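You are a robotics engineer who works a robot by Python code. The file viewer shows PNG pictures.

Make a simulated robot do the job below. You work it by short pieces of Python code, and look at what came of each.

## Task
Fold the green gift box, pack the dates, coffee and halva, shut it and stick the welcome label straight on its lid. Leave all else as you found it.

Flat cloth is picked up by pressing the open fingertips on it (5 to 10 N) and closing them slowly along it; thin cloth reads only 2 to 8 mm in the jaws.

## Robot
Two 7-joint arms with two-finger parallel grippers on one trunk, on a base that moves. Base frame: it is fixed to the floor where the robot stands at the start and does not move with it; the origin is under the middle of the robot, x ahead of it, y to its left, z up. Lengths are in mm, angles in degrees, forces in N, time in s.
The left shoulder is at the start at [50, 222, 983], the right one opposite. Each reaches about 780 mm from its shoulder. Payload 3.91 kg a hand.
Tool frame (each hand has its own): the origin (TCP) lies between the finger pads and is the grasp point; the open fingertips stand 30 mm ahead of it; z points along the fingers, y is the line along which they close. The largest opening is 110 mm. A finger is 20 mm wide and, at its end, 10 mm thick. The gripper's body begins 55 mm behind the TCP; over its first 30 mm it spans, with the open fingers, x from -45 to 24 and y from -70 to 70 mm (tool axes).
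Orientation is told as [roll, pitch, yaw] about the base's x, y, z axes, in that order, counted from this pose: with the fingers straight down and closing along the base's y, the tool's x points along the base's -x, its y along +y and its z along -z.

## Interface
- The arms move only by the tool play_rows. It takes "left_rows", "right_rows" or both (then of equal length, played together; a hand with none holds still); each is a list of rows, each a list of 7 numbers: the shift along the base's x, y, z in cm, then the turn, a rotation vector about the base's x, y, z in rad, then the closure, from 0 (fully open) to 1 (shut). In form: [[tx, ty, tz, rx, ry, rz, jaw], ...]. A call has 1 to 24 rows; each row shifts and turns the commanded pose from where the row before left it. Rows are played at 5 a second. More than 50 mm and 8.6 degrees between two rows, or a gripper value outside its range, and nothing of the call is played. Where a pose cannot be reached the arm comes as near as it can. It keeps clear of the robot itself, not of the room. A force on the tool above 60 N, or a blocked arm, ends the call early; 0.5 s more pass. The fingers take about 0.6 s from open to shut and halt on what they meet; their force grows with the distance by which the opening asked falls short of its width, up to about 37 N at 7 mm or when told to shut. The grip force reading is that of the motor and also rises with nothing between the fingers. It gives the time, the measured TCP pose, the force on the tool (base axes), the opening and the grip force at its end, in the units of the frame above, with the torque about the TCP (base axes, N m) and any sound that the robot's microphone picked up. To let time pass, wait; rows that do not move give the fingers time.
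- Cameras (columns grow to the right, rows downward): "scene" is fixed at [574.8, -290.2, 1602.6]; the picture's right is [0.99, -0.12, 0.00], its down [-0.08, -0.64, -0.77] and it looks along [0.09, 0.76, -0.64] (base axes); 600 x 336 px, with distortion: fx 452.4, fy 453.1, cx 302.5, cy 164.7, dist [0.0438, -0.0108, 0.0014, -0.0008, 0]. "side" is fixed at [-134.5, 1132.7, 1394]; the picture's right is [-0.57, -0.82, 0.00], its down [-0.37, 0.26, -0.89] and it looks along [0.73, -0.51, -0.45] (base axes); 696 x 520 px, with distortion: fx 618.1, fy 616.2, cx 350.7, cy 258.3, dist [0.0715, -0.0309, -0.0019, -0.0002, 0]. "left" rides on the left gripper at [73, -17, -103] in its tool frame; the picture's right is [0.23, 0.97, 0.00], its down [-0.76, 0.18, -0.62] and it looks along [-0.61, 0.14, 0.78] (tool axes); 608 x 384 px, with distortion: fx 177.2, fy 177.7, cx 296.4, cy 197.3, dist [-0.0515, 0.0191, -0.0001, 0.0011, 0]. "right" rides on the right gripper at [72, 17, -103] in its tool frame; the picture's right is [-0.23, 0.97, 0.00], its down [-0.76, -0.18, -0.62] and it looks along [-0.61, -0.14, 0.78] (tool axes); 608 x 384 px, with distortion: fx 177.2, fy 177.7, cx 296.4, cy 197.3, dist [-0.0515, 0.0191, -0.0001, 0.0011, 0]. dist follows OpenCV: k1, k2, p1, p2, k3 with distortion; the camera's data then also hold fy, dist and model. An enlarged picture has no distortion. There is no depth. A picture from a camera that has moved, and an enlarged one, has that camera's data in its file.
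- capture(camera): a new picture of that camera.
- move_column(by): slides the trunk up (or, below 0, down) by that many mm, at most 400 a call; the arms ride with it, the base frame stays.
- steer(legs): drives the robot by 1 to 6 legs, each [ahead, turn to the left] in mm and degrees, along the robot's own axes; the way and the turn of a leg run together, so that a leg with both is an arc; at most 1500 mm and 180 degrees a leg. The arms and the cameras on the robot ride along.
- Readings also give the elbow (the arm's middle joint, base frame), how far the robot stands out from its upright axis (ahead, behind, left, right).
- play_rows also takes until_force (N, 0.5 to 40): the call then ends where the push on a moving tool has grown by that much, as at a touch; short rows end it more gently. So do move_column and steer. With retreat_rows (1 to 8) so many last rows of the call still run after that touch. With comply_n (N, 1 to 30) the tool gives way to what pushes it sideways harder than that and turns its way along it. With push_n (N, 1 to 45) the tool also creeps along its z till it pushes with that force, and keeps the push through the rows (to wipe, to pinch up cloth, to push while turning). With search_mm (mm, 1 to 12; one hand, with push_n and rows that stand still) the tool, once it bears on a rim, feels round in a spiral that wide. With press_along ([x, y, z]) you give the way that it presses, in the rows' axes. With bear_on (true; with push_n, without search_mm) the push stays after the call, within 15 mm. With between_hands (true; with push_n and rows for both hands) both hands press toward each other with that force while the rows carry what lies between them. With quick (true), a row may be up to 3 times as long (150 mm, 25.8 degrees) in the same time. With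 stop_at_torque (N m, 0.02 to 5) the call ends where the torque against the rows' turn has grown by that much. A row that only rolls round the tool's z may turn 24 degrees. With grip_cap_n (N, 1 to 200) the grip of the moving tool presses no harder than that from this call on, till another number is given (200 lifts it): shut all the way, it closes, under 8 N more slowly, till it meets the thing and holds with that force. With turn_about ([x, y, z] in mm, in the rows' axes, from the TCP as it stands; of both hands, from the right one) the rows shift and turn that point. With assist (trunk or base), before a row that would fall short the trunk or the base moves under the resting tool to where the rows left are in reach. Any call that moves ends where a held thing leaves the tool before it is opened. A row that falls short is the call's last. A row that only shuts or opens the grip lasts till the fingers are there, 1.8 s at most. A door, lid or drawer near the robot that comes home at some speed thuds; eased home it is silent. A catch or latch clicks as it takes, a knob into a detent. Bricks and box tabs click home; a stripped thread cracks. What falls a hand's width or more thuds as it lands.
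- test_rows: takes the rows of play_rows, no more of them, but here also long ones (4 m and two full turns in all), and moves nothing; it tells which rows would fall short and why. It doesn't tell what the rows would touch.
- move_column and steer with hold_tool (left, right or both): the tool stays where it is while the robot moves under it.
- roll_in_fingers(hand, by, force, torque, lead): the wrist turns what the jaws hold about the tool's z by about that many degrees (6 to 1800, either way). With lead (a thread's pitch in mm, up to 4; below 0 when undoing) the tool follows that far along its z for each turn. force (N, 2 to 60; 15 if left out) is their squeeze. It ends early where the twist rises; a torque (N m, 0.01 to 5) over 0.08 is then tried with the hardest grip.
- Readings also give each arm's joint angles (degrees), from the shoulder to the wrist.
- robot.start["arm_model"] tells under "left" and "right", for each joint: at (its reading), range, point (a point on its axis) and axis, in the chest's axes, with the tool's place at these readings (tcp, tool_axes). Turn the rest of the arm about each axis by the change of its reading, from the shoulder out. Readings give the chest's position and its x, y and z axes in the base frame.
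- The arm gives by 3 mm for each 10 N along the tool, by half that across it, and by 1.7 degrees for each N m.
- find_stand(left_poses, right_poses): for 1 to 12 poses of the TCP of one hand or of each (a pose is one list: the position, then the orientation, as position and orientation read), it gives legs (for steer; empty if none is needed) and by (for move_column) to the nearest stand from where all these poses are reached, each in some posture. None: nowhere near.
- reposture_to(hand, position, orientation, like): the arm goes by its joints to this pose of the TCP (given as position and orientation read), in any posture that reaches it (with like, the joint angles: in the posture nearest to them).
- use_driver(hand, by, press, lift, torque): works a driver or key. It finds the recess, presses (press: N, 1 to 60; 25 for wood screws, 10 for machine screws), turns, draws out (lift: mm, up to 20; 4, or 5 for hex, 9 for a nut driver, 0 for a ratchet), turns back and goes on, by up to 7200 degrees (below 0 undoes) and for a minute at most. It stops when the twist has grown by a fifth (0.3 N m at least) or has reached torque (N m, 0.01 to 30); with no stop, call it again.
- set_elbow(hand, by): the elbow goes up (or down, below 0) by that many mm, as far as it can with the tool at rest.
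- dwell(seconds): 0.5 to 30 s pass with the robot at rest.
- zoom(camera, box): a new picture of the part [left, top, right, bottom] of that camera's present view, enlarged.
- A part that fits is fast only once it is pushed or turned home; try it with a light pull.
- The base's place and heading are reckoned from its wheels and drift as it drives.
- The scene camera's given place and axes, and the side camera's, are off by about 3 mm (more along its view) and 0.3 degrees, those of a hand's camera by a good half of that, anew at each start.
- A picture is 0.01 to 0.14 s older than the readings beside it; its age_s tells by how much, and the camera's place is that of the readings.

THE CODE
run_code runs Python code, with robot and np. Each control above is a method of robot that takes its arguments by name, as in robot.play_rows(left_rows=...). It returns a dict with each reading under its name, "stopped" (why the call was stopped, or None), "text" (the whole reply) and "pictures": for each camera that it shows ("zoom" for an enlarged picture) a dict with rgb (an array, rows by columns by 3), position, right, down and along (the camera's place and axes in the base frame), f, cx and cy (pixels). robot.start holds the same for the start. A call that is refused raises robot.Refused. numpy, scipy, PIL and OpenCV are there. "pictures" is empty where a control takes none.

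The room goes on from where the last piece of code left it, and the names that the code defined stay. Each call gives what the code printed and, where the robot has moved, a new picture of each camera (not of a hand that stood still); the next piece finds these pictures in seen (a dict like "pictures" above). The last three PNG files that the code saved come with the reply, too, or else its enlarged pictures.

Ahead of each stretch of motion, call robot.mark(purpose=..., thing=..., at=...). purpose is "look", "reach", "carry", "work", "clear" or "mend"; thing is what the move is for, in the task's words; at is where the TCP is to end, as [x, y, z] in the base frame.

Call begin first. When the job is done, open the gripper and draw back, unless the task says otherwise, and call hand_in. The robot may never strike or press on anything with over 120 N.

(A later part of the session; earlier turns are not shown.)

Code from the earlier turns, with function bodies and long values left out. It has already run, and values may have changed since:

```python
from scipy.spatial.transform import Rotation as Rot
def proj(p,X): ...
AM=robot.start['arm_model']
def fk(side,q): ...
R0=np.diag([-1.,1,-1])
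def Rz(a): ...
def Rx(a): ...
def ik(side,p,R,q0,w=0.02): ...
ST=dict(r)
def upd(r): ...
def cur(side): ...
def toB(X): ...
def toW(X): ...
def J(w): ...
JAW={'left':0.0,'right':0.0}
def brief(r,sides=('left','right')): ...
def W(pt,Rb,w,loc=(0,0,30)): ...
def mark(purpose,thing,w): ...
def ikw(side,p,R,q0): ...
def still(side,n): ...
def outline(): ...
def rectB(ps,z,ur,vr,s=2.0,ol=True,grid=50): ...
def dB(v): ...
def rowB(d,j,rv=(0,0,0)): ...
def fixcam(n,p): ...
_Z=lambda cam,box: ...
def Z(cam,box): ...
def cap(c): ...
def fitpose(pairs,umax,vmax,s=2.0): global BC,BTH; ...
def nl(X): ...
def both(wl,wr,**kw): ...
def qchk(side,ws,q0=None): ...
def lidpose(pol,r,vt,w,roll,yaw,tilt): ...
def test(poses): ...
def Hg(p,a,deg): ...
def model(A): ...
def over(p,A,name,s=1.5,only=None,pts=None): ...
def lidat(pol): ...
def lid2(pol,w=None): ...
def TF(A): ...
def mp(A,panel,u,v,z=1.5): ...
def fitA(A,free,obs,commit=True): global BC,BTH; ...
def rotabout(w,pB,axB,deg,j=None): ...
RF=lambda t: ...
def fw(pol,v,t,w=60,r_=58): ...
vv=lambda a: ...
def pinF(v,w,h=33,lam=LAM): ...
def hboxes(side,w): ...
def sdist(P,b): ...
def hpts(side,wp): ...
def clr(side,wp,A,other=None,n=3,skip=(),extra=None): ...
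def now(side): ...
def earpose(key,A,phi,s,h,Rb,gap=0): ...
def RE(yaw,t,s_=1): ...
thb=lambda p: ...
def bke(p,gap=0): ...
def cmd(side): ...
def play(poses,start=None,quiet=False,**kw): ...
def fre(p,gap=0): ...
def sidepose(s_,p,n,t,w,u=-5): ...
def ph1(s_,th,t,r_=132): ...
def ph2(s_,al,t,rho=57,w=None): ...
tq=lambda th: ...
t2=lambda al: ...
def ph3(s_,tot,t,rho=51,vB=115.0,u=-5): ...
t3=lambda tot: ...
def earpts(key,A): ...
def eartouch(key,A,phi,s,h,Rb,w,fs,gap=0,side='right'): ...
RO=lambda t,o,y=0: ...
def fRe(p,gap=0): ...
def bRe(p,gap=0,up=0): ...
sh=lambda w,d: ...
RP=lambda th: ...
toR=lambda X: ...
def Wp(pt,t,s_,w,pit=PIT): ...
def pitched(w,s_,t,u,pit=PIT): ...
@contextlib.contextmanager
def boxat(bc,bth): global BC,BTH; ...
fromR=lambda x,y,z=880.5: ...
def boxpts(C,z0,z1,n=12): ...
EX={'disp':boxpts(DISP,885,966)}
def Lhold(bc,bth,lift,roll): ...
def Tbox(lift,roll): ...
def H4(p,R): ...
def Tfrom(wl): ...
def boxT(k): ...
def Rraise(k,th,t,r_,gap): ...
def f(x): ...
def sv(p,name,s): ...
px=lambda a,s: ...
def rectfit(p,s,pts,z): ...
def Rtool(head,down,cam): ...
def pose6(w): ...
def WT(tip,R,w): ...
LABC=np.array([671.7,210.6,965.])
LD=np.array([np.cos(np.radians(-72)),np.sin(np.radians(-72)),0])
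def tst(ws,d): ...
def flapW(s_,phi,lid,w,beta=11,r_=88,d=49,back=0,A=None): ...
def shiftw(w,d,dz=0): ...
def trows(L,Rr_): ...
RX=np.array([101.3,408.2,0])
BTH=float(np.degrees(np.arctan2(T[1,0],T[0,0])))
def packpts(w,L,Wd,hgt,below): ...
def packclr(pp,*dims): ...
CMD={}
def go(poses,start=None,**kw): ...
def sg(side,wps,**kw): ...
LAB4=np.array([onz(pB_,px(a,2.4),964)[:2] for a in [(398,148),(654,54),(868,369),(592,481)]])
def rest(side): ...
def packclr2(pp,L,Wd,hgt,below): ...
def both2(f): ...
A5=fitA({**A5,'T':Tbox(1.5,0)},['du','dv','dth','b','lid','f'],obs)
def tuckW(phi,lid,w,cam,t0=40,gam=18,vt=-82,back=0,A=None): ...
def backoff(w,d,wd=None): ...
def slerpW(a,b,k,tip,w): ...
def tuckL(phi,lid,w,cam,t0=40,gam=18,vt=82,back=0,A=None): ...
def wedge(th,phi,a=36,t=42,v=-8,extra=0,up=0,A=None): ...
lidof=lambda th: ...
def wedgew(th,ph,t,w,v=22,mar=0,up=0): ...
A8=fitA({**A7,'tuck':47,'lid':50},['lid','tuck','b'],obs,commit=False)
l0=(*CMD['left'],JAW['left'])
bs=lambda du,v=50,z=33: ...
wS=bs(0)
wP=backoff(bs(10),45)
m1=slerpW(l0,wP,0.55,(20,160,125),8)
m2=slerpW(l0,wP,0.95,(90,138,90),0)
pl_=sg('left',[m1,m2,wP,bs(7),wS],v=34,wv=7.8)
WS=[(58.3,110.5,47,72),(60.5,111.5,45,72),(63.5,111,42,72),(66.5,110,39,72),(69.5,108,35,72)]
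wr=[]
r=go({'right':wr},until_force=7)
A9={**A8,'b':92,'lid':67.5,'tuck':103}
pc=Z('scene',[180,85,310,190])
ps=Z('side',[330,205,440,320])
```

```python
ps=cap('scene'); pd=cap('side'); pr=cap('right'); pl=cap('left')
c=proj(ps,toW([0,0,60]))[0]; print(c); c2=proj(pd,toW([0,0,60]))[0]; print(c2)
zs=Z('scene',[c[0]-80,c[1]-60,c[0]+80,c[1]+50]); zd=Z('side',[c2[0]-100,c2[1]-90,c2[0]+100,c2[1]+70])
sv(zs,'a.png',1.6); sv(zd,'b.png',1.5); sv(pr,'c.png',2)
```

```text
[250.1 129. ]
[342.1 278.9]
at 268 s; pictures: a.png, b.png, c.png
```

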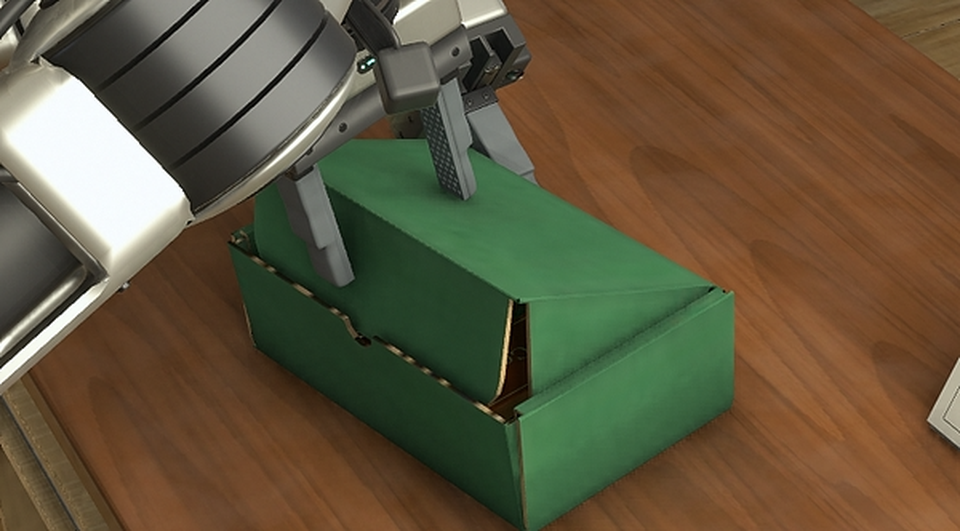

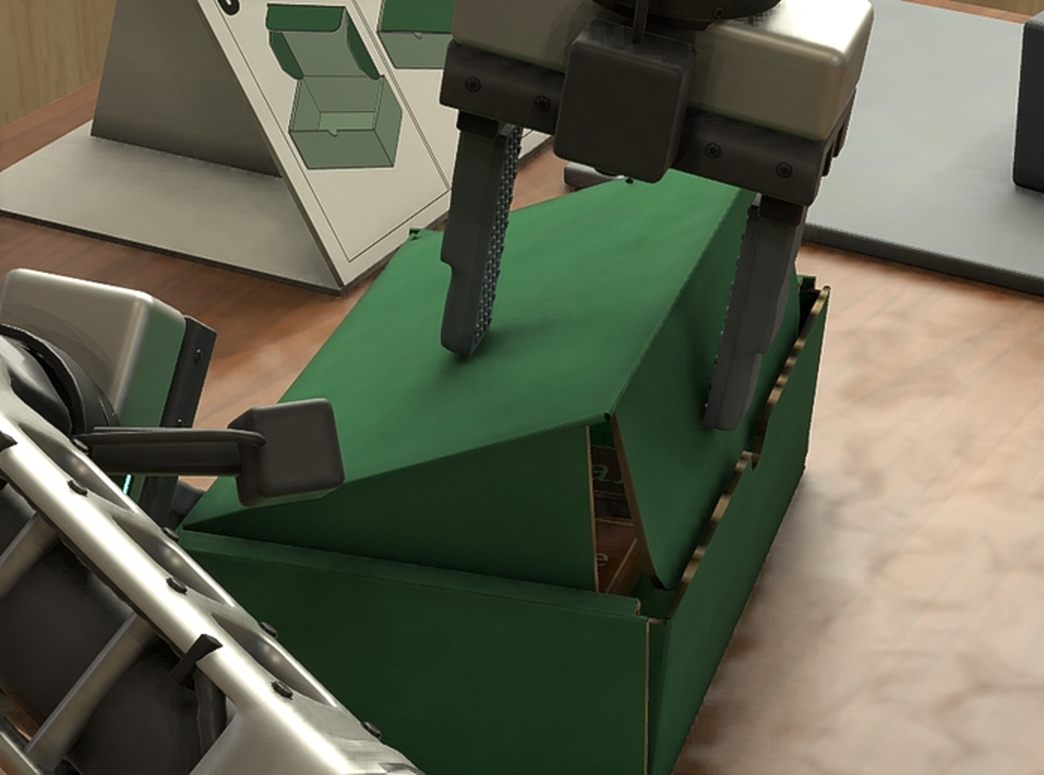

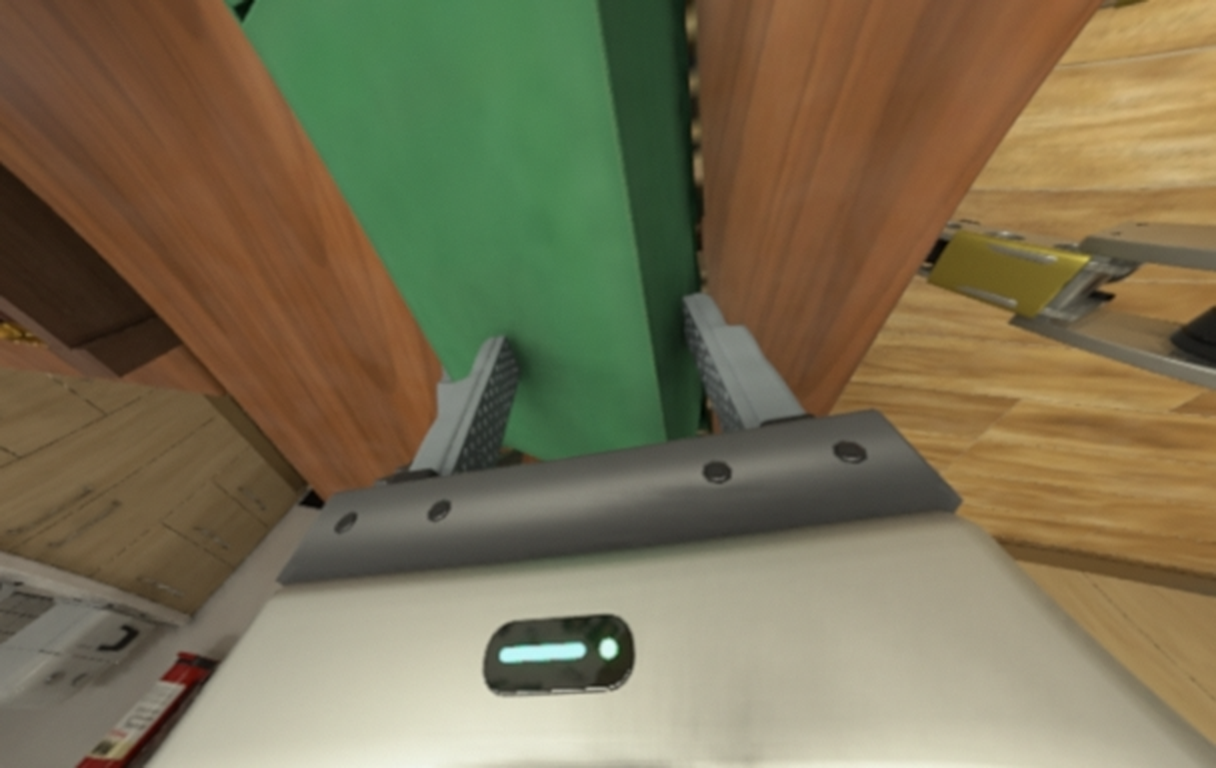

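```python
c=proj(ps,toW([-75,-95,75]))[0]; c2=proj(pd,toW([-75,95,75]))[0]
zs2=Z('scene',[c[0]-45,c[1]-30,c[0]+25,c[1]+12]); zd2=Z('side',[c2[0]-35,c2[1]-45,c2[0]+45,c2[1]+15])
A10=dict(A9); A10.update(lid=62.5,tuck=104)
sv(zs2,'a.png',1.6); sv(zd2,'b.png',1.5); over(zd,A10,'c.png',1.5,only=['lid','tuck','f','b'])
print(model(A10)['tuck'])
```

```text
[[-56.6  97.3 134.4]
 [-65.9  97.3  88.4]
 [-68.7  92.   74.7]
 [-70.   77.   68.3]
 [-70.  -77.   68.3]
 [-68.7 -92.   74.7]
 [-65.9 -97.3  88.4]
 [-56.6 -97.3 134.4]]
at 268 s; pictures: a.png, b.png, c.png
```

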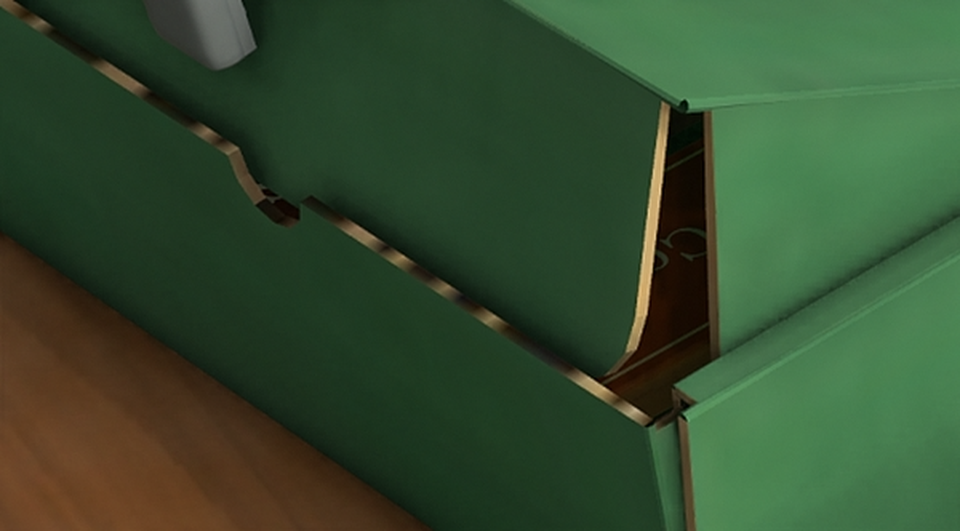

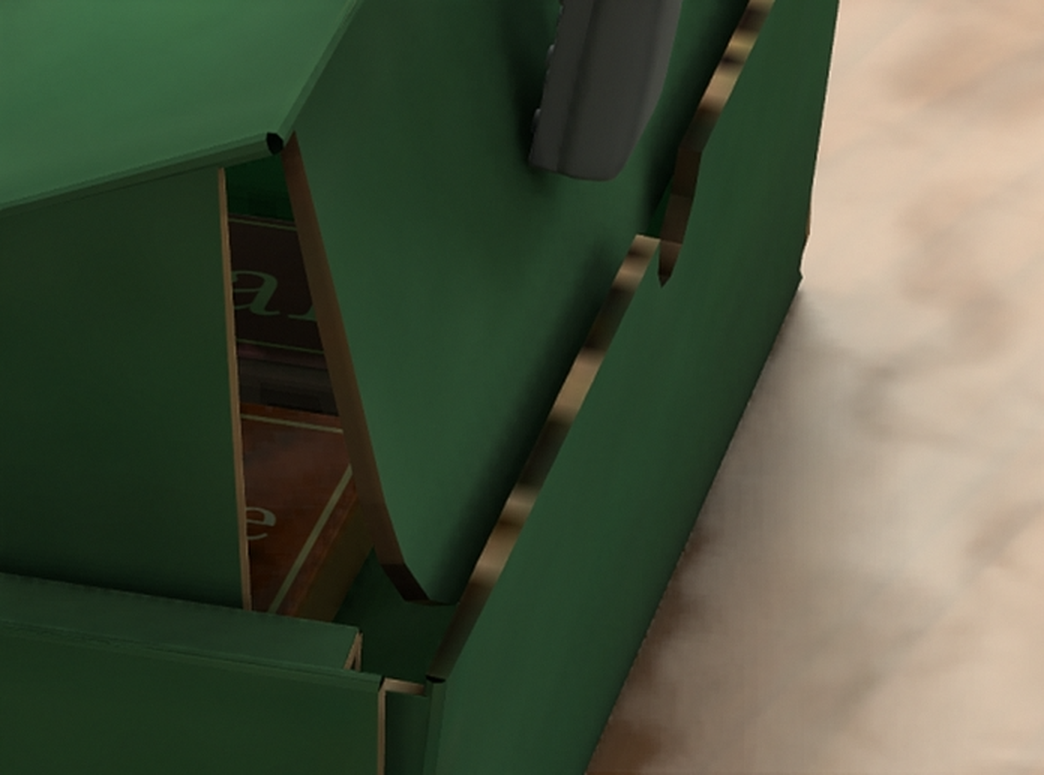

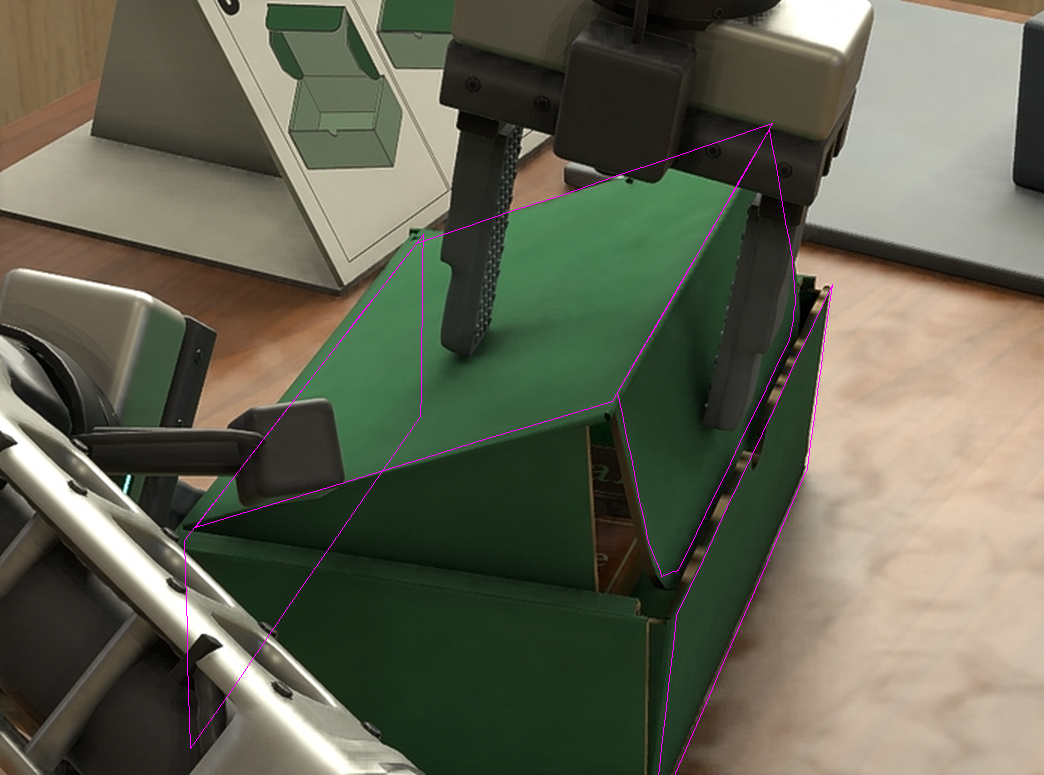

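```python
c0=CMD.get('right') or cmd('right'); w0=72.
Rb0=Rz(BTH).T@c0[1]
P0=toB(c0[0]+c0[1]@[0,-w0/2,30]); Pm=toB(cur('right')[0]+cur('right')[1]@[0,-72.5/2,30]); print('far tip cmd',P0,'meas',Pm,'JAW',JAW)
H=np.array([69.,74.4]); d=Pm[[0,2]]-H; r_=np.linalg.norm(d); a0=np.degrees(np.arctan2(d[1],-d[0])); print(r_,a0)
angs=[a0-1.5,a0-3.5,a0-5.5,a0-8,a0-11,a0-14,a0-17,a0-20,1.2,0,-1.5]
wsq=[77,82,88,94]+[94]*7
ps_=[]
for a,w in zip(angs,wsq):
    pt=[H[0]-r_*np.cos(np.radians(a)),P0[1],H[1]+r_*np.sin(np.radians(a))-3]
    ps_.append(W(pt,RF(9),w,loc=(0,-w/2,30)))
    near=toB(ps_[-1][0]+ps_[-1][1]@[0,w/2,30]); print(round(a,1),np.round(pt,1),'near',near.round(1))
qchk('right',[ps_[3],ps_[-1]])
print(Rb0.round(2),RF(9).round(2))
```

```text
far tip cmd [ 6.2 24.  99.3] meas [  5.9  23.6 102.8] JAW {'left': 1.0, 'right': 0.34545454545454546}
69.15651183007357 24.215114219139746
22.7 [ 5.2 24.  98.1] near [-70.8  24.   86.1]
20.7 [ 4.3 24.  95.9] near [-76.7  24.   83. ]
18.7 [ 3.5 24.  93.6] near [-83.4  24.   79.8]
16.2 [ 2.6 24.  90.7] near [-90.2  24.   76. ]
13.2 [ 1.7 24.  87.2] near [-91.2  24.   72.5]
10.2 [ 0.9 24.  83.7] near [-91.9  24.   69. ]
7.2 [ 0.4 24.  80.1] near [-92.5  24.   65.4]
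4.2 [ 0.  24.  76.5] near [-92.8  24.   61.8]
1.2 [-0.1 24.  72.8] near [-93.   24.   58.1]
0 [-0.2 24.  71.4] near [-93.   24.   56.7]
-1.5 [-0.1 24.  69.6] near [-93.   24.   54.9]
[ 118.    6. -113.   84.  113.  -71.  -32.] 0.0 elbowB [-252. -198.  363.]
[ 115.    7. -113.   85.  109.  -70.  -30.] 0.0 elbowB [-246. -202.  348.]
[[-0.  -1.   0.1]
 [-1.   0.   0. ]
 [-0.  -0.1 -1. ]] [[-0.  -1.   0.2]
 [-1.   0.   0. ]
 [-0.  -0.2 -1. ]]
at 268 s; pictures: none, as the robot has not moved
```

```python
mark('work','lid of the green gift box',ps_[-1])
r=go({'right':ps_},until_force=15); brief(r)
Pm=toB(cur('right')[0]+cur('right')[1]@[0,-ST['right_width']/2,30]); print(Pm)
ps=cap('scene'); pd=cap('side')
c=proj(ps,toW([0,0,60]))[0]; c2=proj(pd,toW([0,0,60]))[0]
zs=Z('scene',[c[0]-80,c[1]-60,c[0]+80,c[1]+50]); zd=Z('side',[c2[0]-100,c2[1]-90,c2[0]+100,c2[1]+70])
sv(zs,'a.png',1.6); sv(zd,'b.png',1.5)
```

```text
right tipB [-45.8  24.1  64.9] zdir [ 17.   0. -98.] F(B) [1.7 0.5 4.1] T(B)*100 [  2.  -24.7   0. ] w 94.5 q [ 118.    6. -116.   86.  113.  -66.  -30.]
t: 270.1 | right joints allow a turn about the tool's z of: [220.0, -140.0]
left tipB [83.5 50.6 33.1] zdir [-10. -78. -62.] F(B) [-0.1 -0.   0.4] T(B)*100 [ 2.2 -0.5 -2. ] w 0.0 q [ 63.  24. -44.  59.  98. -79.  26.]
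right tipB [-45.8  24.1  64.9] zdir [ 17.   0. -98.] F(B) [1.7 0.5 4.1] T(B)*100 [  2.  -24.7   0. ] w 94.5 q [ 118.    6. -116.   86.  113.  -66.  -30.]
t: 270.1 | right joints allow a turn about the tool's z of: [220.0, -140.0]
[ 0.7 23.9 73.1]
at 270 s; pictures: scene, right, side, a.png, b.png
```

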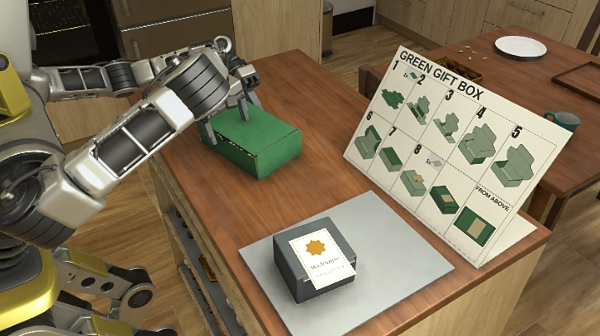

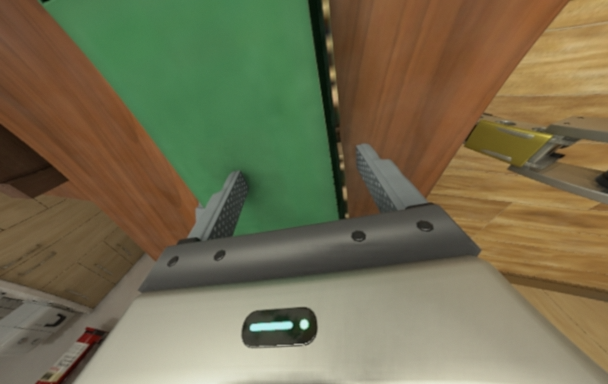

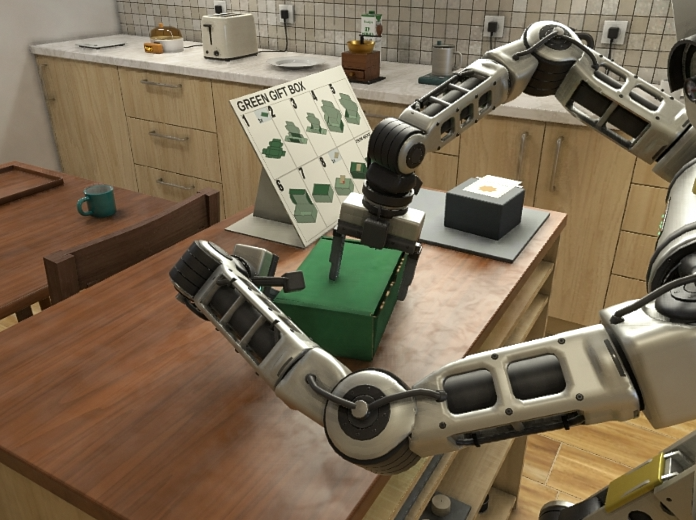

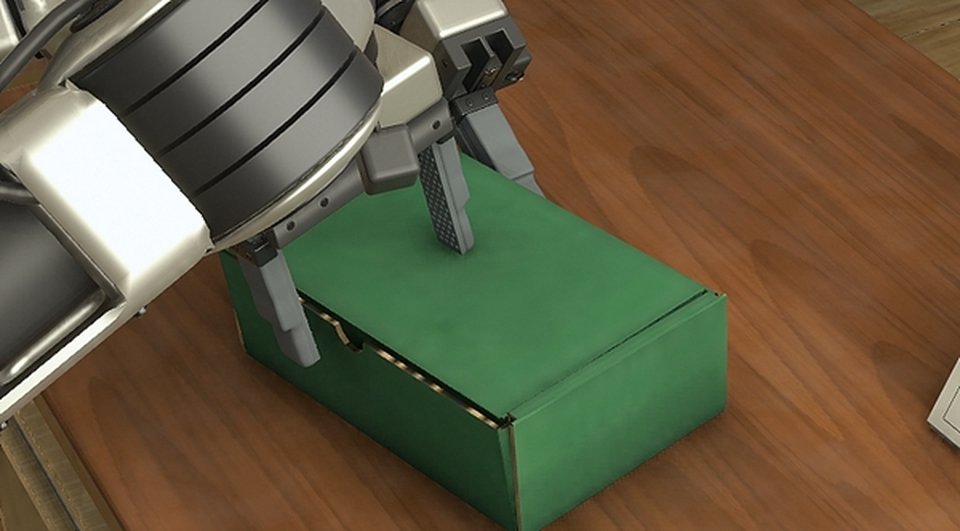

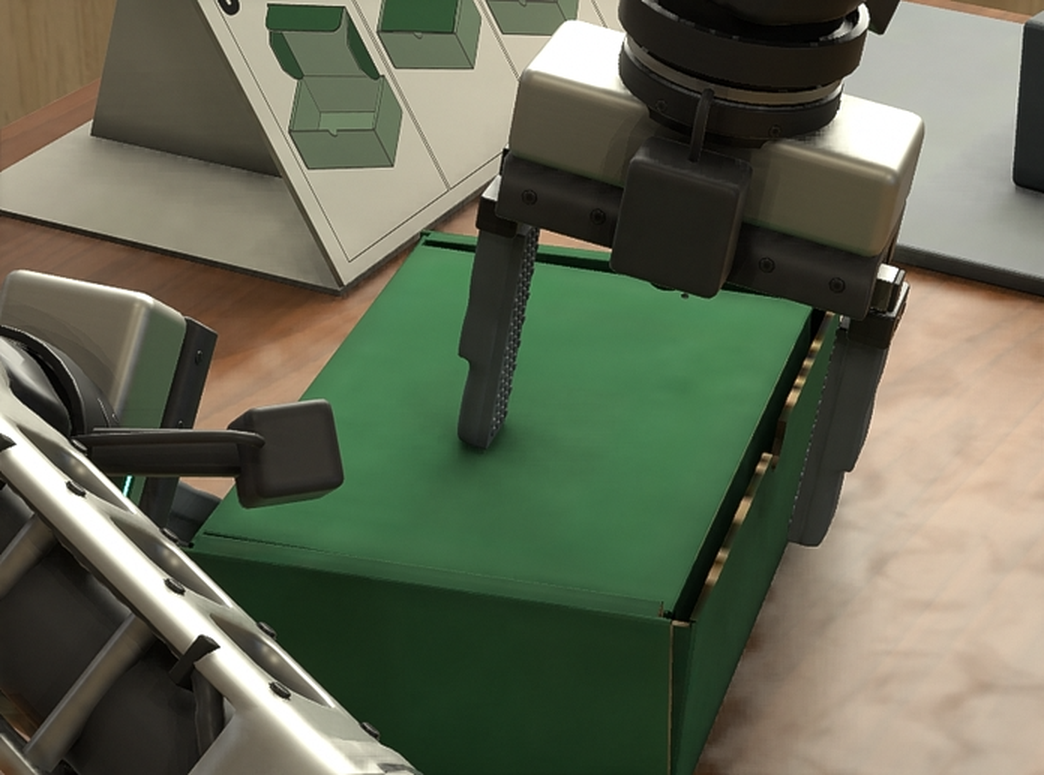

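```python
c=proj(ps,toW([-20,-100,75]))[0]; c2=proj(pd,toW([-30,100,75]))[0]
zs2=Z('scene',[c[0]-35,c[1]-22,c[0]+40,c[1]+22]); zd2=Z('side',[c2[0]-60,c2[1]-45,c2[0]+45,c2[1]+30])
sv(zs2,'a.png',1.6); sv(zd2,'b.png',1.5)
c=proj(ps,toW([0,0,60]))[0]
zc=Z('scene',[350,130,540,270]); sv(zc,'c.png',2)
print(r['text'])
```

```text
t: 270.1
left_position: [582.4, 766.3, 932.1]
left_orientation: [-51.9, 0.1, 31.7]
left_contact_force: [-0.1, -0.1, 0.4]
left_ft_torque: [0.02, 0.01, -0.02]
left_width: 0.0
left_grip_force: 26.5
left_joint angles: [63.4, 24.4, -44.4, 58.9, 97.5, -79.3, 26.2]
left_elbow: [227.4, 846.5, 999.3]
right_position: [506.4, 641.3, 974.9]
right_orientation: [-10.0, -0.3, 128.5]
right_contact_force: [1.0, 1.5, 4.1]
right_ft_torque: [0.17, -0.18, 0.0]
right_width: 94.5
right_grip_force: 0.1
right_joint angles: [118.5, 5.8, -116.4, 86.3, 112.7, -66.0, -30.2]
right_elbow: [487.9, 344.4, 1243.5]
right joints allow a turn about the tool's z of: [220.0, -140.0]
trunk travel left (down, up): [-350.0, 132.0]
robot x, y, heading: [101.6, 408.4, 26.5]
stands out: [630.0, 293.0, 404.0, 298.0]
chest position: [100.4, 412.7, 1109.6]
chest axes: [[0.8952, 0.4457, 0.0002], [-0.4457, 0.8952, 0.0], [-0.0002, -0.0001, 1.0]]
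stops so far: 1
at 270 s; pictures: a.png, b.png, c.png
```

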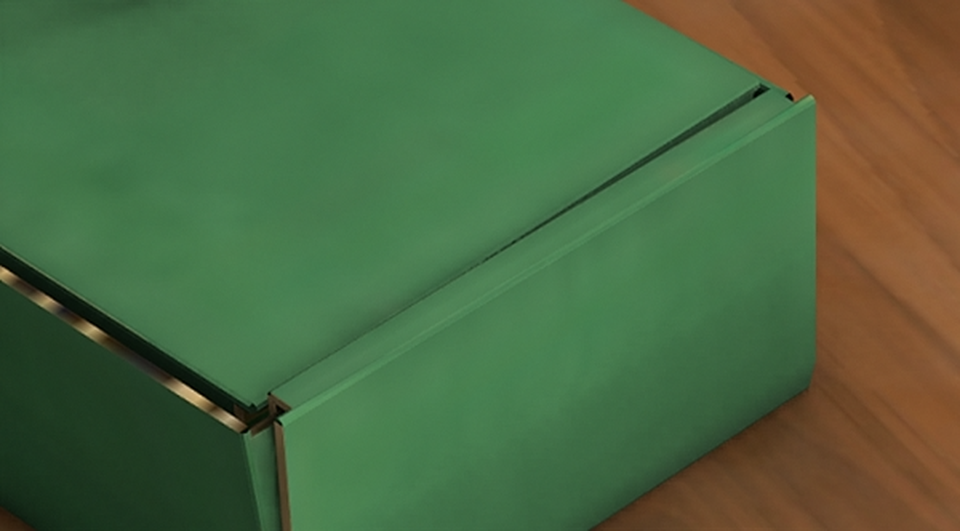

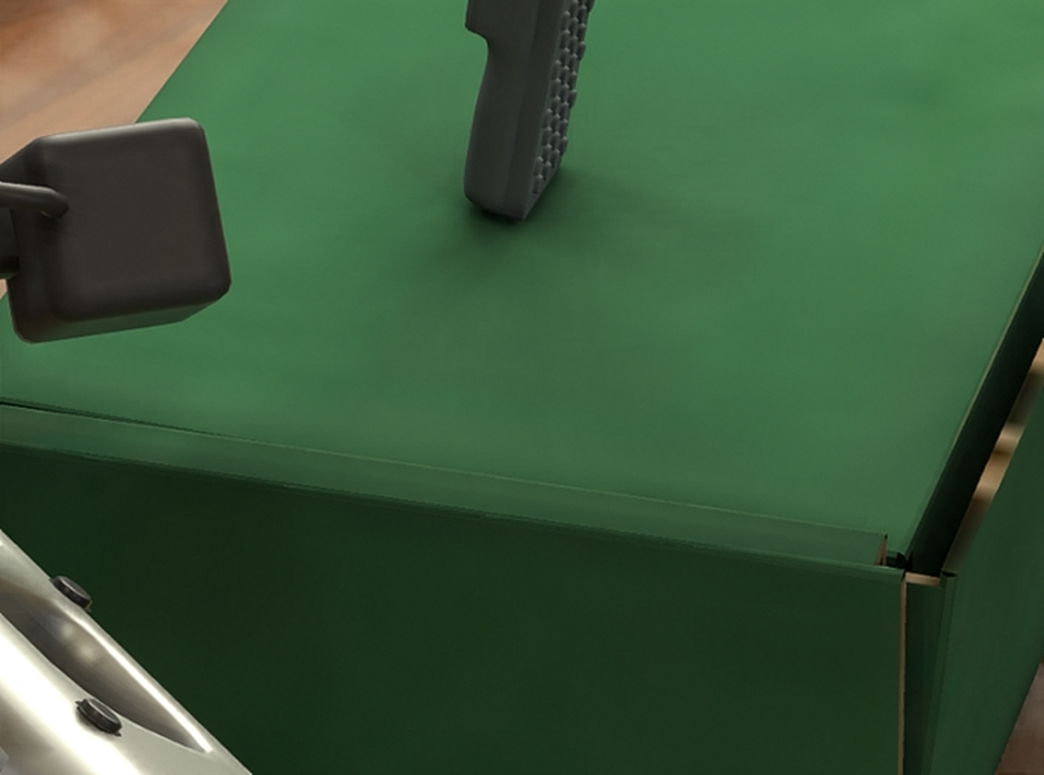

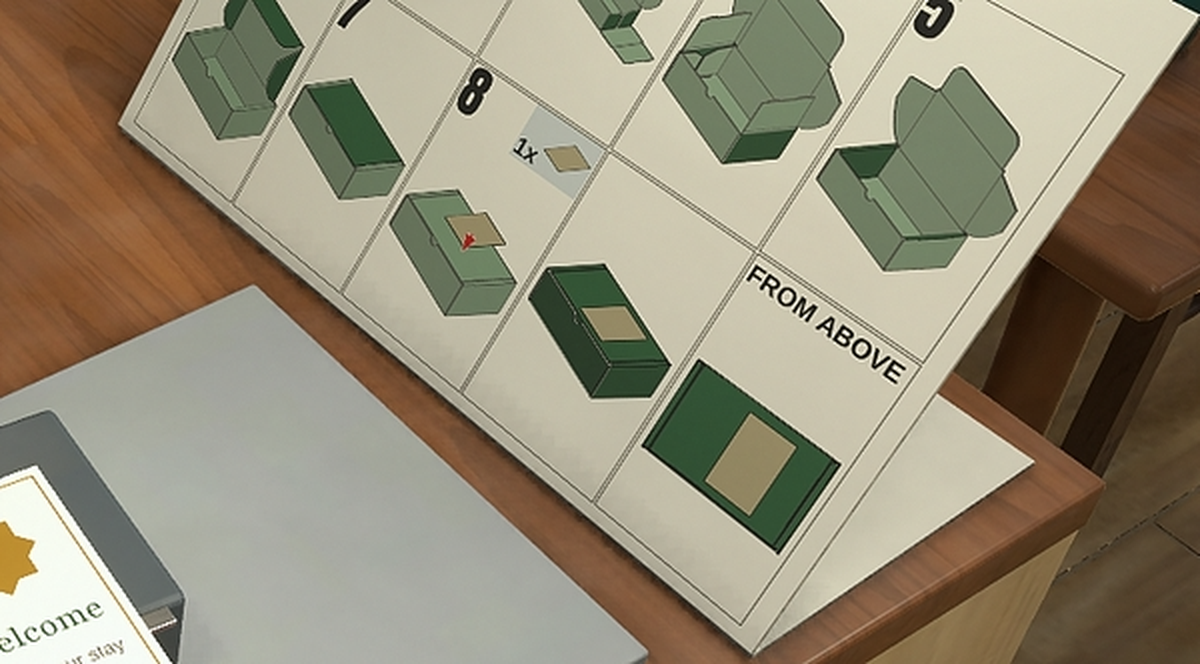

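```python
zl=Z('scene',[262,205,372,315]); sv(zl,'a.png',1.6)
zl2=Z('side',[430,160,540,250]); sv(zl2,'b.png',1.5)
print(LAB4,LABC,LD,{k:(v.min(0),v.max(0)) for k,v in EX.items()})
print(toR(LABC), RX)
print(robot.start['arm_model']['right'])
```

```text
[[617.8 254. ]
 [690.5 278.3]
 [725.7 168.3]
 [653.2 144.9]] [671.7 210.6 965. ] [ 0.3 -1.   0. ] {'disp': (array([593., 173., 885.]), array([738., 309., 966.])), 'label': (array([617.8, 144.9, 963.5]), array([725.7, 278.3, 964.5]))}
[ 422.3 -431.4  965. ] [101.3 408.2   0. ]
{'at': [126.63, 4.31, -86.81, 66.33, 122.52, -108.69, 68.56], 'range': [[-66.0, 170.0], [-23.0, 147.0], [-147.0, 147.0], [2.0, 144.0], [-164.0, 164.0], [-115.0, 115.0], [-172.0, 172.0]], 'point': [[50.0, -157.8, 0.0], [50.0, -222.2, 0.0], [121.4, -229.0, 53.1], [288.7, -224.7, 178.8], [335.0, -152.8, 218.6], [402.8, 19.8, 281.4], [402.8, 19.8, 226.4]], 'axis': [[0.0, -1.0, 0.0], [0.5966, 0.0, -0.8025], [0.8003, -0.0752, 0.5949], [-0.599, -0.0555, 0.7988], [0.3461, 0.8816, 0.3208], [0.9309, -0.3653, -0.0003], [-0.0001, 0.0004, -1.0]], 'slides': [False, False, False, False, False, False, False], 'tcp': [402.8, 19.9, 91.4], 'tool_axes': [[-1.0, -0.0002, 0.0001], [-0.0002, 1.0, 0.0004], [-0.0001, 0.0004, -1.0]]}
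at 270 s; pictures: a.png, b.png
```

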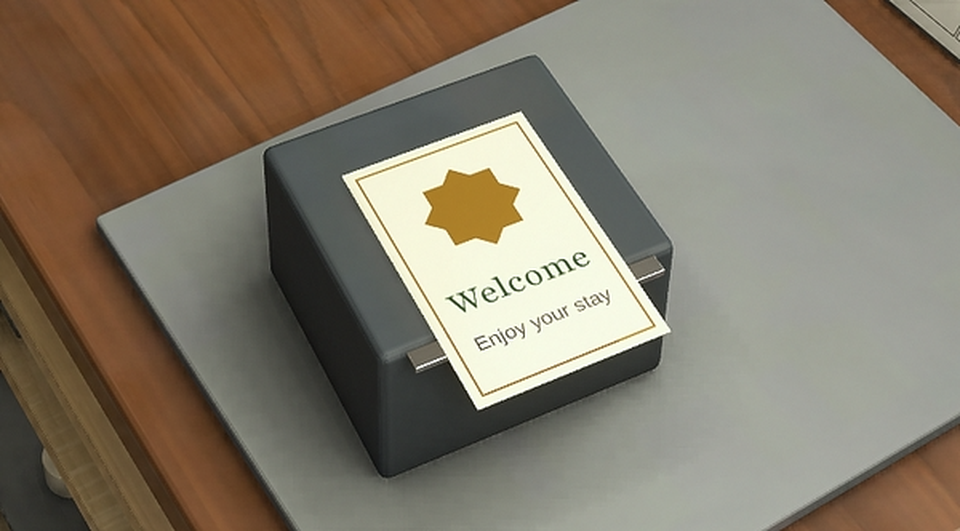

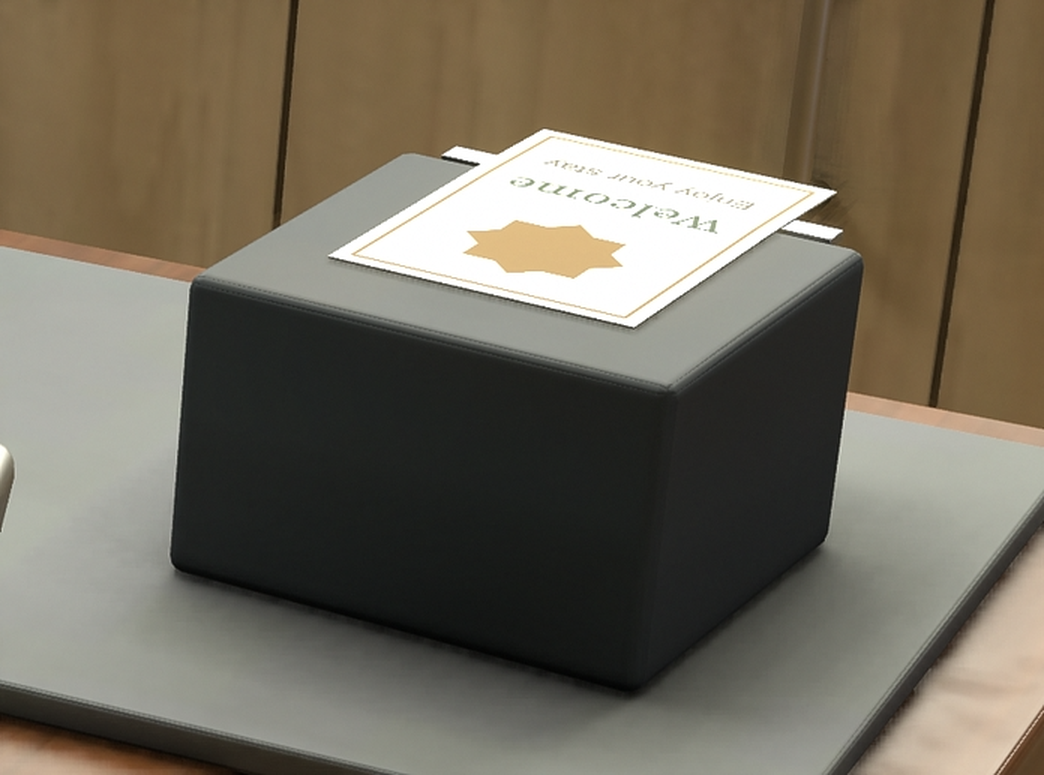

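```python
RNG=np.array(AM['right']['range'])
def allq(side,p,R,shift=(0,0,0),n=60,seed=0):
    A=np.array(ST['chest axes']).T; C=np.array(ST['chest position'])+A@np.array(shift,float); rg=np.array(AM[side]['range']); rs=np.random.RandomState(seed); out=[]
    for k in range(n):
        q,e=ik(side,A.T@(p-C),A.T@R,rs.uniform(rg[:,0]*0.8,rg[:,1]*0.8))
        if e<0.5:
            el=A@fk(side,q)[2][3]+C; out.append((np.minimum(q-rg[:,0],rg[:,1]-q).min(),q,toR(el)))
    return sorted(out,key=lambda a:-a[0])
for offs in (15,30):
  for cam in (1,-1):
    wp=WT(LABC+LD*40,Rtool(108-offs,0,cam),20); wq=WT(toW([-40,-19.5,88]),Rtool(BTH-offs,6,cam),0)
    for nm,w in (('pick',wp),('place',wq)):
        S=allq('right',w[0],w[1],n=25); print(offs,cam,nm,len(S))
        for m,q,el in S[:4]: print('    ',round(m),q.round(),el.round())
```

```text
15 1 pick 14
     14 [ 55.  79. -79.  47.   8. 100. 158.] [ 117. -506. 1068.]
     14 [ 52.  79. -75.  47.   6. 100. 158.] [ 116. -506. 1066.]
     6 [  20.   56.   15.   47.  132. -109.    3.] [ 124. -469.  966.]
     5 [  21.   55.   18.   48.  129. -110.    4.] [ 128. -465.  962.]
15 1 place 17
     24 [ 24.   6. -57. 120. -48. -81. 143.] [ 180. -232.  841.]
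     24 [ 29.   9. -61. 120. 135.  85. -33.] [ 201. -246.  853.]
     23 [ 16.   0. -51. 120. -51. -73. 137.] [ 145. -204.  827.]
     22 [ 40.  14. -71. 120. 142.  93. -23.] [ 244. -270.  889.]
15 -1 pick 14
     15 [ 40.  77. -57.  47.   1. 100. -19.] [ 112. -505. 1055.]
     15 [ 45.  78. -65.  47.   3. 100. -20.] [ 113. -505. 1060.]
     15 [ 30.  75. -39.  48.  -6. 100. -15.] [ 108. -502. 1041.]
     15 [ 59.  79. -85.  47.   9. 100. -23.] [ 118. -506. 1071.]
15 -1 place 19
     24 [ 34.  12. -66. 120. -42. -89. -28.] [ 224. -260.  870.]
     24 [ 31.  10. -63. 120. -44. -87. -31.] [ 211. -252.  860.]
     24 [ 29.   9. -62. 120. -44. -86. -32.] [ 205. -249.  856.]
     24 [ 27.   8. -60. 120. -46. -83. -34.] [ 194. -242.  849.]
30 1 pick 24
     25 [ -2.  51.  35.  70. 132. -90.  10.] [  62. -456.  930.]
     24 [  4.  93. -39.  70.  23.  80. 148.] [  66. -516. 1112.]
     24 [ -0.  50.  36.  70. 129. -91.  11.] [  67. -452.  926.]
     24 [ 13.  92. -48.  70.  22.  80. 148.] [  65. -516. 1110.]
30 1 place 16
     20 [ 28.  -3. -61. 109. -58. -95. 148.] [ 200. -186.  853.]
     19 [ 26.  -4. -60. 109. 120.  93. -33.] [ 191. -181.  849.]
     19 [ 29.  -2. -62. 109. -57. -96. 149.] [ 205. -189.  856.]
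     17 [ 22.  -6. -57. 109. -63. -89. 145.] [ 173. -169.  842.]
30 -1 pick 23
     36 [ 59.  92. -92.  70.  20.  79. -30.] [  60. -516. 1103.]
     36 [ 49.  92. -81.  70.  20.  79. -31.] [  61. -516. 1105.]
     36 [ 34.  92. -68.  70.  21.  79. -31.] [  62. -516. 1106.]
     36 [ 25.  92. -59.  70.  22.  79. -31.] [  63. -516. 1108.]
30 -1 place 14
     20 [ 27.  -3. -61. 109. -59. -94. -32.] [ 197. -184.  851.]
     17 [ 32.  -1. -64. 109. -55. -98. -29.] [ 216. -196.  862.]
     14 [  35.    1.  -67.  109.  -52. -101.  -27.] [ 230. -203.  871.]
     13 [  36.    1.  -68.  109.  -51. -102.  -26.] [ 234. -206.  874.]
at 270 s; pictures: none, as the robot has not moved
```

```python
OFFS=22
Rpk=Rtool(108-OFFS,1,-1); wpick=WT(np.r_[(LABC+LD*41.5)[:2],964],Rpk,36)
Ach=lambda:np.array(ST['chest axes']).T
def fkw(side,q):
    t,R,pts,ax=fk(side,q); A=Ach(); C=np.array(ST['chest position']); return (A@t+C,A@R),pts@A.T+C
c0=CMD['right']
for up1,back,up2,pit in ((60,70,60,12),(80,60,90,20),(80,60,120,25)):
    w1=(c0[0]+np.array([0,0,up1]),c0[1],J(60)); q1,e=ikw('right',w1[0],w1[1],ST['right_joint angles'])
    R2=Rtool(108-OFFS,pit,-1); w2=WT(wpick[0]+Rpk[:,2]*(30-back)+[0,0,up2],R2,60); q2,e2=ikw('right',w2[0],w2[1],[70,85,-92,65,15,85,-28])
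    print(q1.round(),q2.round(),e,e2)
    for s in np.linspace(0,1,11):
        q=q1+(q2-q1)*s; (p,R),pts=fkw('right',q); wp=(p,R,J(60))
        print('  ',round(s,1),'tcpR',toR(p).round(),'z',(R[:,2]*100).round(),'elb',toR(pts[3]).round(),clr('right',wp,A10|{'lid':88,'tuck':90},extra=EX,n=2))
```

```text
[ 121.    7. -110.   82.  116.  -75.  -34.] [ 76.  90. -86.  50.  -7.  99. -10.] 0.002749280251854029 0.013634568824198045
   0.0 tcpR [ 466.   28. 1032.] z [ 12.  10. -99.] elb [ 309. -234. 1258.] [(41.0, 'f', 'tip+'), (42.0, 'lid', 'tip+')]
   0.1 tcpR [ 559.   15. 1058.] z [ 24.  45. -86.] elb [ 315. -277. 1235.] [(55.9, 'lid', 'tip+'), (75.4, 'b', 'tip+')]
   0.2 tcpR [ 640.  -31. 1095.] z [ 40.  68. -62.] elb [ 313. -319. 1210.] [(95.4, 'b', 'tip+'), (95.4, 'lid', 'tip+')]
   0.3 tcpR [ 696. -106. 1133.] z [ 54.  77. -33.] elb [ 303. -358. 1185.] [(139.0, 'sR', 'body'), (141.0, 'b', 'body')]
   0.4 tcpR [ 720. -196. 1161.] z [62. 78. -5.] elb [ 286. -395. 1160.] [(153.1, 'disp', 'wrist'), (166.8, 'label', 'wrist')]
   0.5 tcpR [ 712. -284. 1175.] z [62. 77. 17.] elb [ 261. -428. 1138.] [(112.8, 'disp', 'wrist'), (122.1, 'label', 'wrist')]
   0.6 tcpR [ 678. -360. 1171.] z [54. 79. 29.] elb [ 230. -456. 1120.] [(88.5, 'disp', 'wrist'), (97.8, 'label', 'wrist')]
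   0.7 tcpR [ 624. -422. 1148.] z [44. 85. 30.] elb [ 194. -480. 1107.] [(74.8, 'label', 'wrist'), (86.5, 'disp', 'wrist')]
   0.8 tcpR [ 554. -473. 1111.] z [32. 93. 20.] elb [ 154. -498. 1100.] [(69.3, 'label', 'body'), (76.2, 'disp', 'body')]
   0.9 tcpR [ 469. -517. 1068.] z [20. 98.  1.] elb [ 111. -510. 1100.] [(61.4, 'label', 'fing+'), (65.7, 'disp', 'tip+')]
   1.0 tcpR [ 366. -558. 1031.] z [  7.  98. -21.] elb [  69. -516. 1107.] [(56.3, 'label', 'tip+'), (89.3, 'disp', 'tip+')]
[ 123.    7. -109.   81.  117.  -77.  -35.] [ 81.  92. -77.  56. -22.  97.   1.] 0.0036178259091132355 0.014889186891370185
   0.0 tcpR [ 466.   28. 1052.] z [ 12.  10. -99.] elb [ 305. -234. 1265.] [(60.8, 'f', 'tip+'), (61.7, 'lid', 'tip+')]
   0.1 tcpR [ 560.   15. 1086.] z [ 26.  46. -85.] elb [ 310. -277. 1245.] [(83.2, 'lid', 'tip+'), (97.9, 'b', 'tip+')]
   0.2 tcpR [ 639.  -32. 1134.] z [ 43.  69. -58.] elb [ 308. -320. 1221.] [(132.9, 'b', 'tip+'), (133.0, 'lid', 'tip+')]
   0.3 tcpR [ 691. -106. 1184.] z [ 57.  78. -27.] elb [ 298. -360. 1197.] [(182.1, 'sR', 'body'), (183.7, 'iR', 'body')]
   0.4 tcpR [ 710. -192. 1223.] z [62. 78.  3.] elb [ 281. -397. 1173.] [(193.7, 'disp', 'wrist'), (204.8, 'label', 'wrist')]
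   0.5 tcpR [ 696. -276. 1244.] z [59. 77. 26.] elb [ 256. -430. 1151.] [(160.3, 'disp', 'wrist'), (166.9, 'label', 'wrist')]
   0.6 tcpR [ 660. -346. 1242.] z [49. 79. 37.] elb [ 225. -459. 1133.] [(141.6, 'disp', 'wrist'), (149.1, 'label', 'wrist')]
   0.7 tcpR [ 609. -403. 1216.] z [37. 87. 34.] elb [ 188. -482. 1119.] [(129.6, 'label', 'wrist'), (135.9, 'disp', 'wrist')]
   0.8 tcpR [ 546. -452. 1170.] z [26. 95. 18.] elb [ 148. -500. 1111.] [(121.4, 'label', 'body'), (126.1, 'disp', 'body')]
   0.9 tcpR [ 468. -500. 1115.] z [17. 98. -7.] elb [ 105. -511. 1108.] [(99.3, 'label', 'body'), (105.5, 'disp', 'tip+')]
   1.0 tcpR [ 371. -548. 1065.] z [  7.  94. -34.] elb [  61. -516. 1113.] [(70.8, 'label', 'tip+'), (97.2, 'disp', 'tip+')]
[ 123.    7. -109.   81.  117.  -77.  -35.] [ 88.  90. -72.  56. -33. 100.  10.] 0.0036178259091132355 0.019796383730780295
   0.0 tcpR [ 466.   28. 1052.] z [ 12.  10. -99.] elb [ 305. -234. 1265.] [(60.8, 'f', 'tip+'), (61.7, 'lid', 'tip+')]
   0.1 tcpR [ 561.   17. 1096.] z [ 29.  47. -83.] elb [ 309. -277. 1248.] [(92.8, 'lid', 'tip+'), (104.7, 'b', 'tip+')]
   0.2 tcpR [ 640.  -27. 1159.] z [ 46.  71. -54.] elb [ 305. -318. 1229.] [(157.9, 'b', 'tip+'), (157.9, 'lid', 'tip+')]
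   0.3 tcpR [ 687.  -99. 1224.] z [ 58.  80. -19.] elb [ 296. -358. 1208.] [(213.9, 'sR', 'body'), (215.1, 'iR', 'body')]
   0.4 tcpR [ 698. -182. 1276.] z [60. 79. 13.] elb [ 279. -395. 1186.] [(224.8, 'disp', 'wrist'), (235.1, 'label', 'wrist')]
   0.5 tcpR [ 678. -261. 1304.] z [52. 78. 35.] elb [ 255. -428. 1166.] [(201.2, 'disp', 'wrist'), (206.9, 'label', 'wrist')]
   0.6 tcpR [ 640. -328. 1303.] z [39. 81. 43.] elb [ 226. -456. 1148.] [(191.2, 'disp', 'wrist'), (196.7, 'label', 'wrist')]
   0.7 tcpR [ 591. -383. 1274.] z [27. 89. 36.] elb [ 191. -480. 1133.] [(178.1, 'label', 'wrist'), (182.2, 'disp', 'wrist')]
   0.8 tcpR [ 534. -435. 1221.] z [19. 97. 16.] elb [ 153. -498. 1123.] [(171.4, 'label', 'body'), (174.6, 'disp', 'body')]
   0.9 tcpR [ 464. -490. 1157.] z [ 14.  98. -13.] elb [ 111. -510. 1116.] [(138.9, 'label', 'body'), (144.8, 'disp', 'tip+')]
   1.0 tcpR [ 372. -548. 1098.] z [  6.  90. -42.] elb [  68. -516. 1115.] [(97.7, 'label', 'tip+'), (118.8, 'disp', 'tip+')]
at 270 s; pictures: none, as the robot has not moved
```

```python
Acl=dict(A10,lid=88,tuck=90)
def slR(Ra,Rb_,k): return Rot.from_rotvec(Rot.from_matrix(Rb_@Ra.T).as_rotvec()*k).as_matrix()@Ra
def labelpath(cam,offs,back=45):
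    Rpk=Rtool(108-offs,1,cam); wpick=WT(np.r_[(LABC+LD*41.5)[:2],964],Rpk,36)
    w1=(c0[0]+np.array([0,0,45]),c0[1],J(94))
    pre=backoff(wpick,back); pre=(pre[0]+[0,0,4],pre[1],pre[2])
    wa=(fromR([430,-150,1110]),slR(c0[1],Rpk,0.3),J(70))
    wb=(fromR([385,-420,1110]),slR(c0[1],Rpk,0.68),J(45))
    wc=(pre[0]+Rpk[:,2]*-12+[0,0,45],slR(c0[1],Rpk,0.93),J(36))
    return wpick,[w1,wa,wb,wc,pre]
for cam in (1,-1):
    wpick,wps=labelpath(cam,22); P=sg('right',wps,v=40,wv=7.5); print('cam',cam,len(P))
    q=np.array(ST['right_joint angles'])
    for i,w in enumerate(P):
        q,e=ikw('right',w[0],w[1],q)
        if i%3==0 or i==len(P)-1: print('  ',i,q.round(),round(e,1),toR(fkw('right',q)[1][3]).round(),clr('right',w,Acl,extra=EX,n=2))
    test({'right':P})
```

```text
Traceback (most recent call last):
  File "code150", line 12, in <module>
    wpick,wps=labelpath(cam,22); P=sg('right',wps,v=40,wv=7.5); print('cam',cam,len(P))
              ~~~~~~~~~^^^^^^^^
  File "code150", line 7, in labelpath
    wa=(fromR([430,-150,1110]),slR(c0[1],Rpk,0.3),J(70))
        ~~~~~^^^^^^^^^^^^^^^^^
TypeError: <lambda>() missing 1 required positional argument: 'y'
at 270 s; pictures: none, as the robot has not moved
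```

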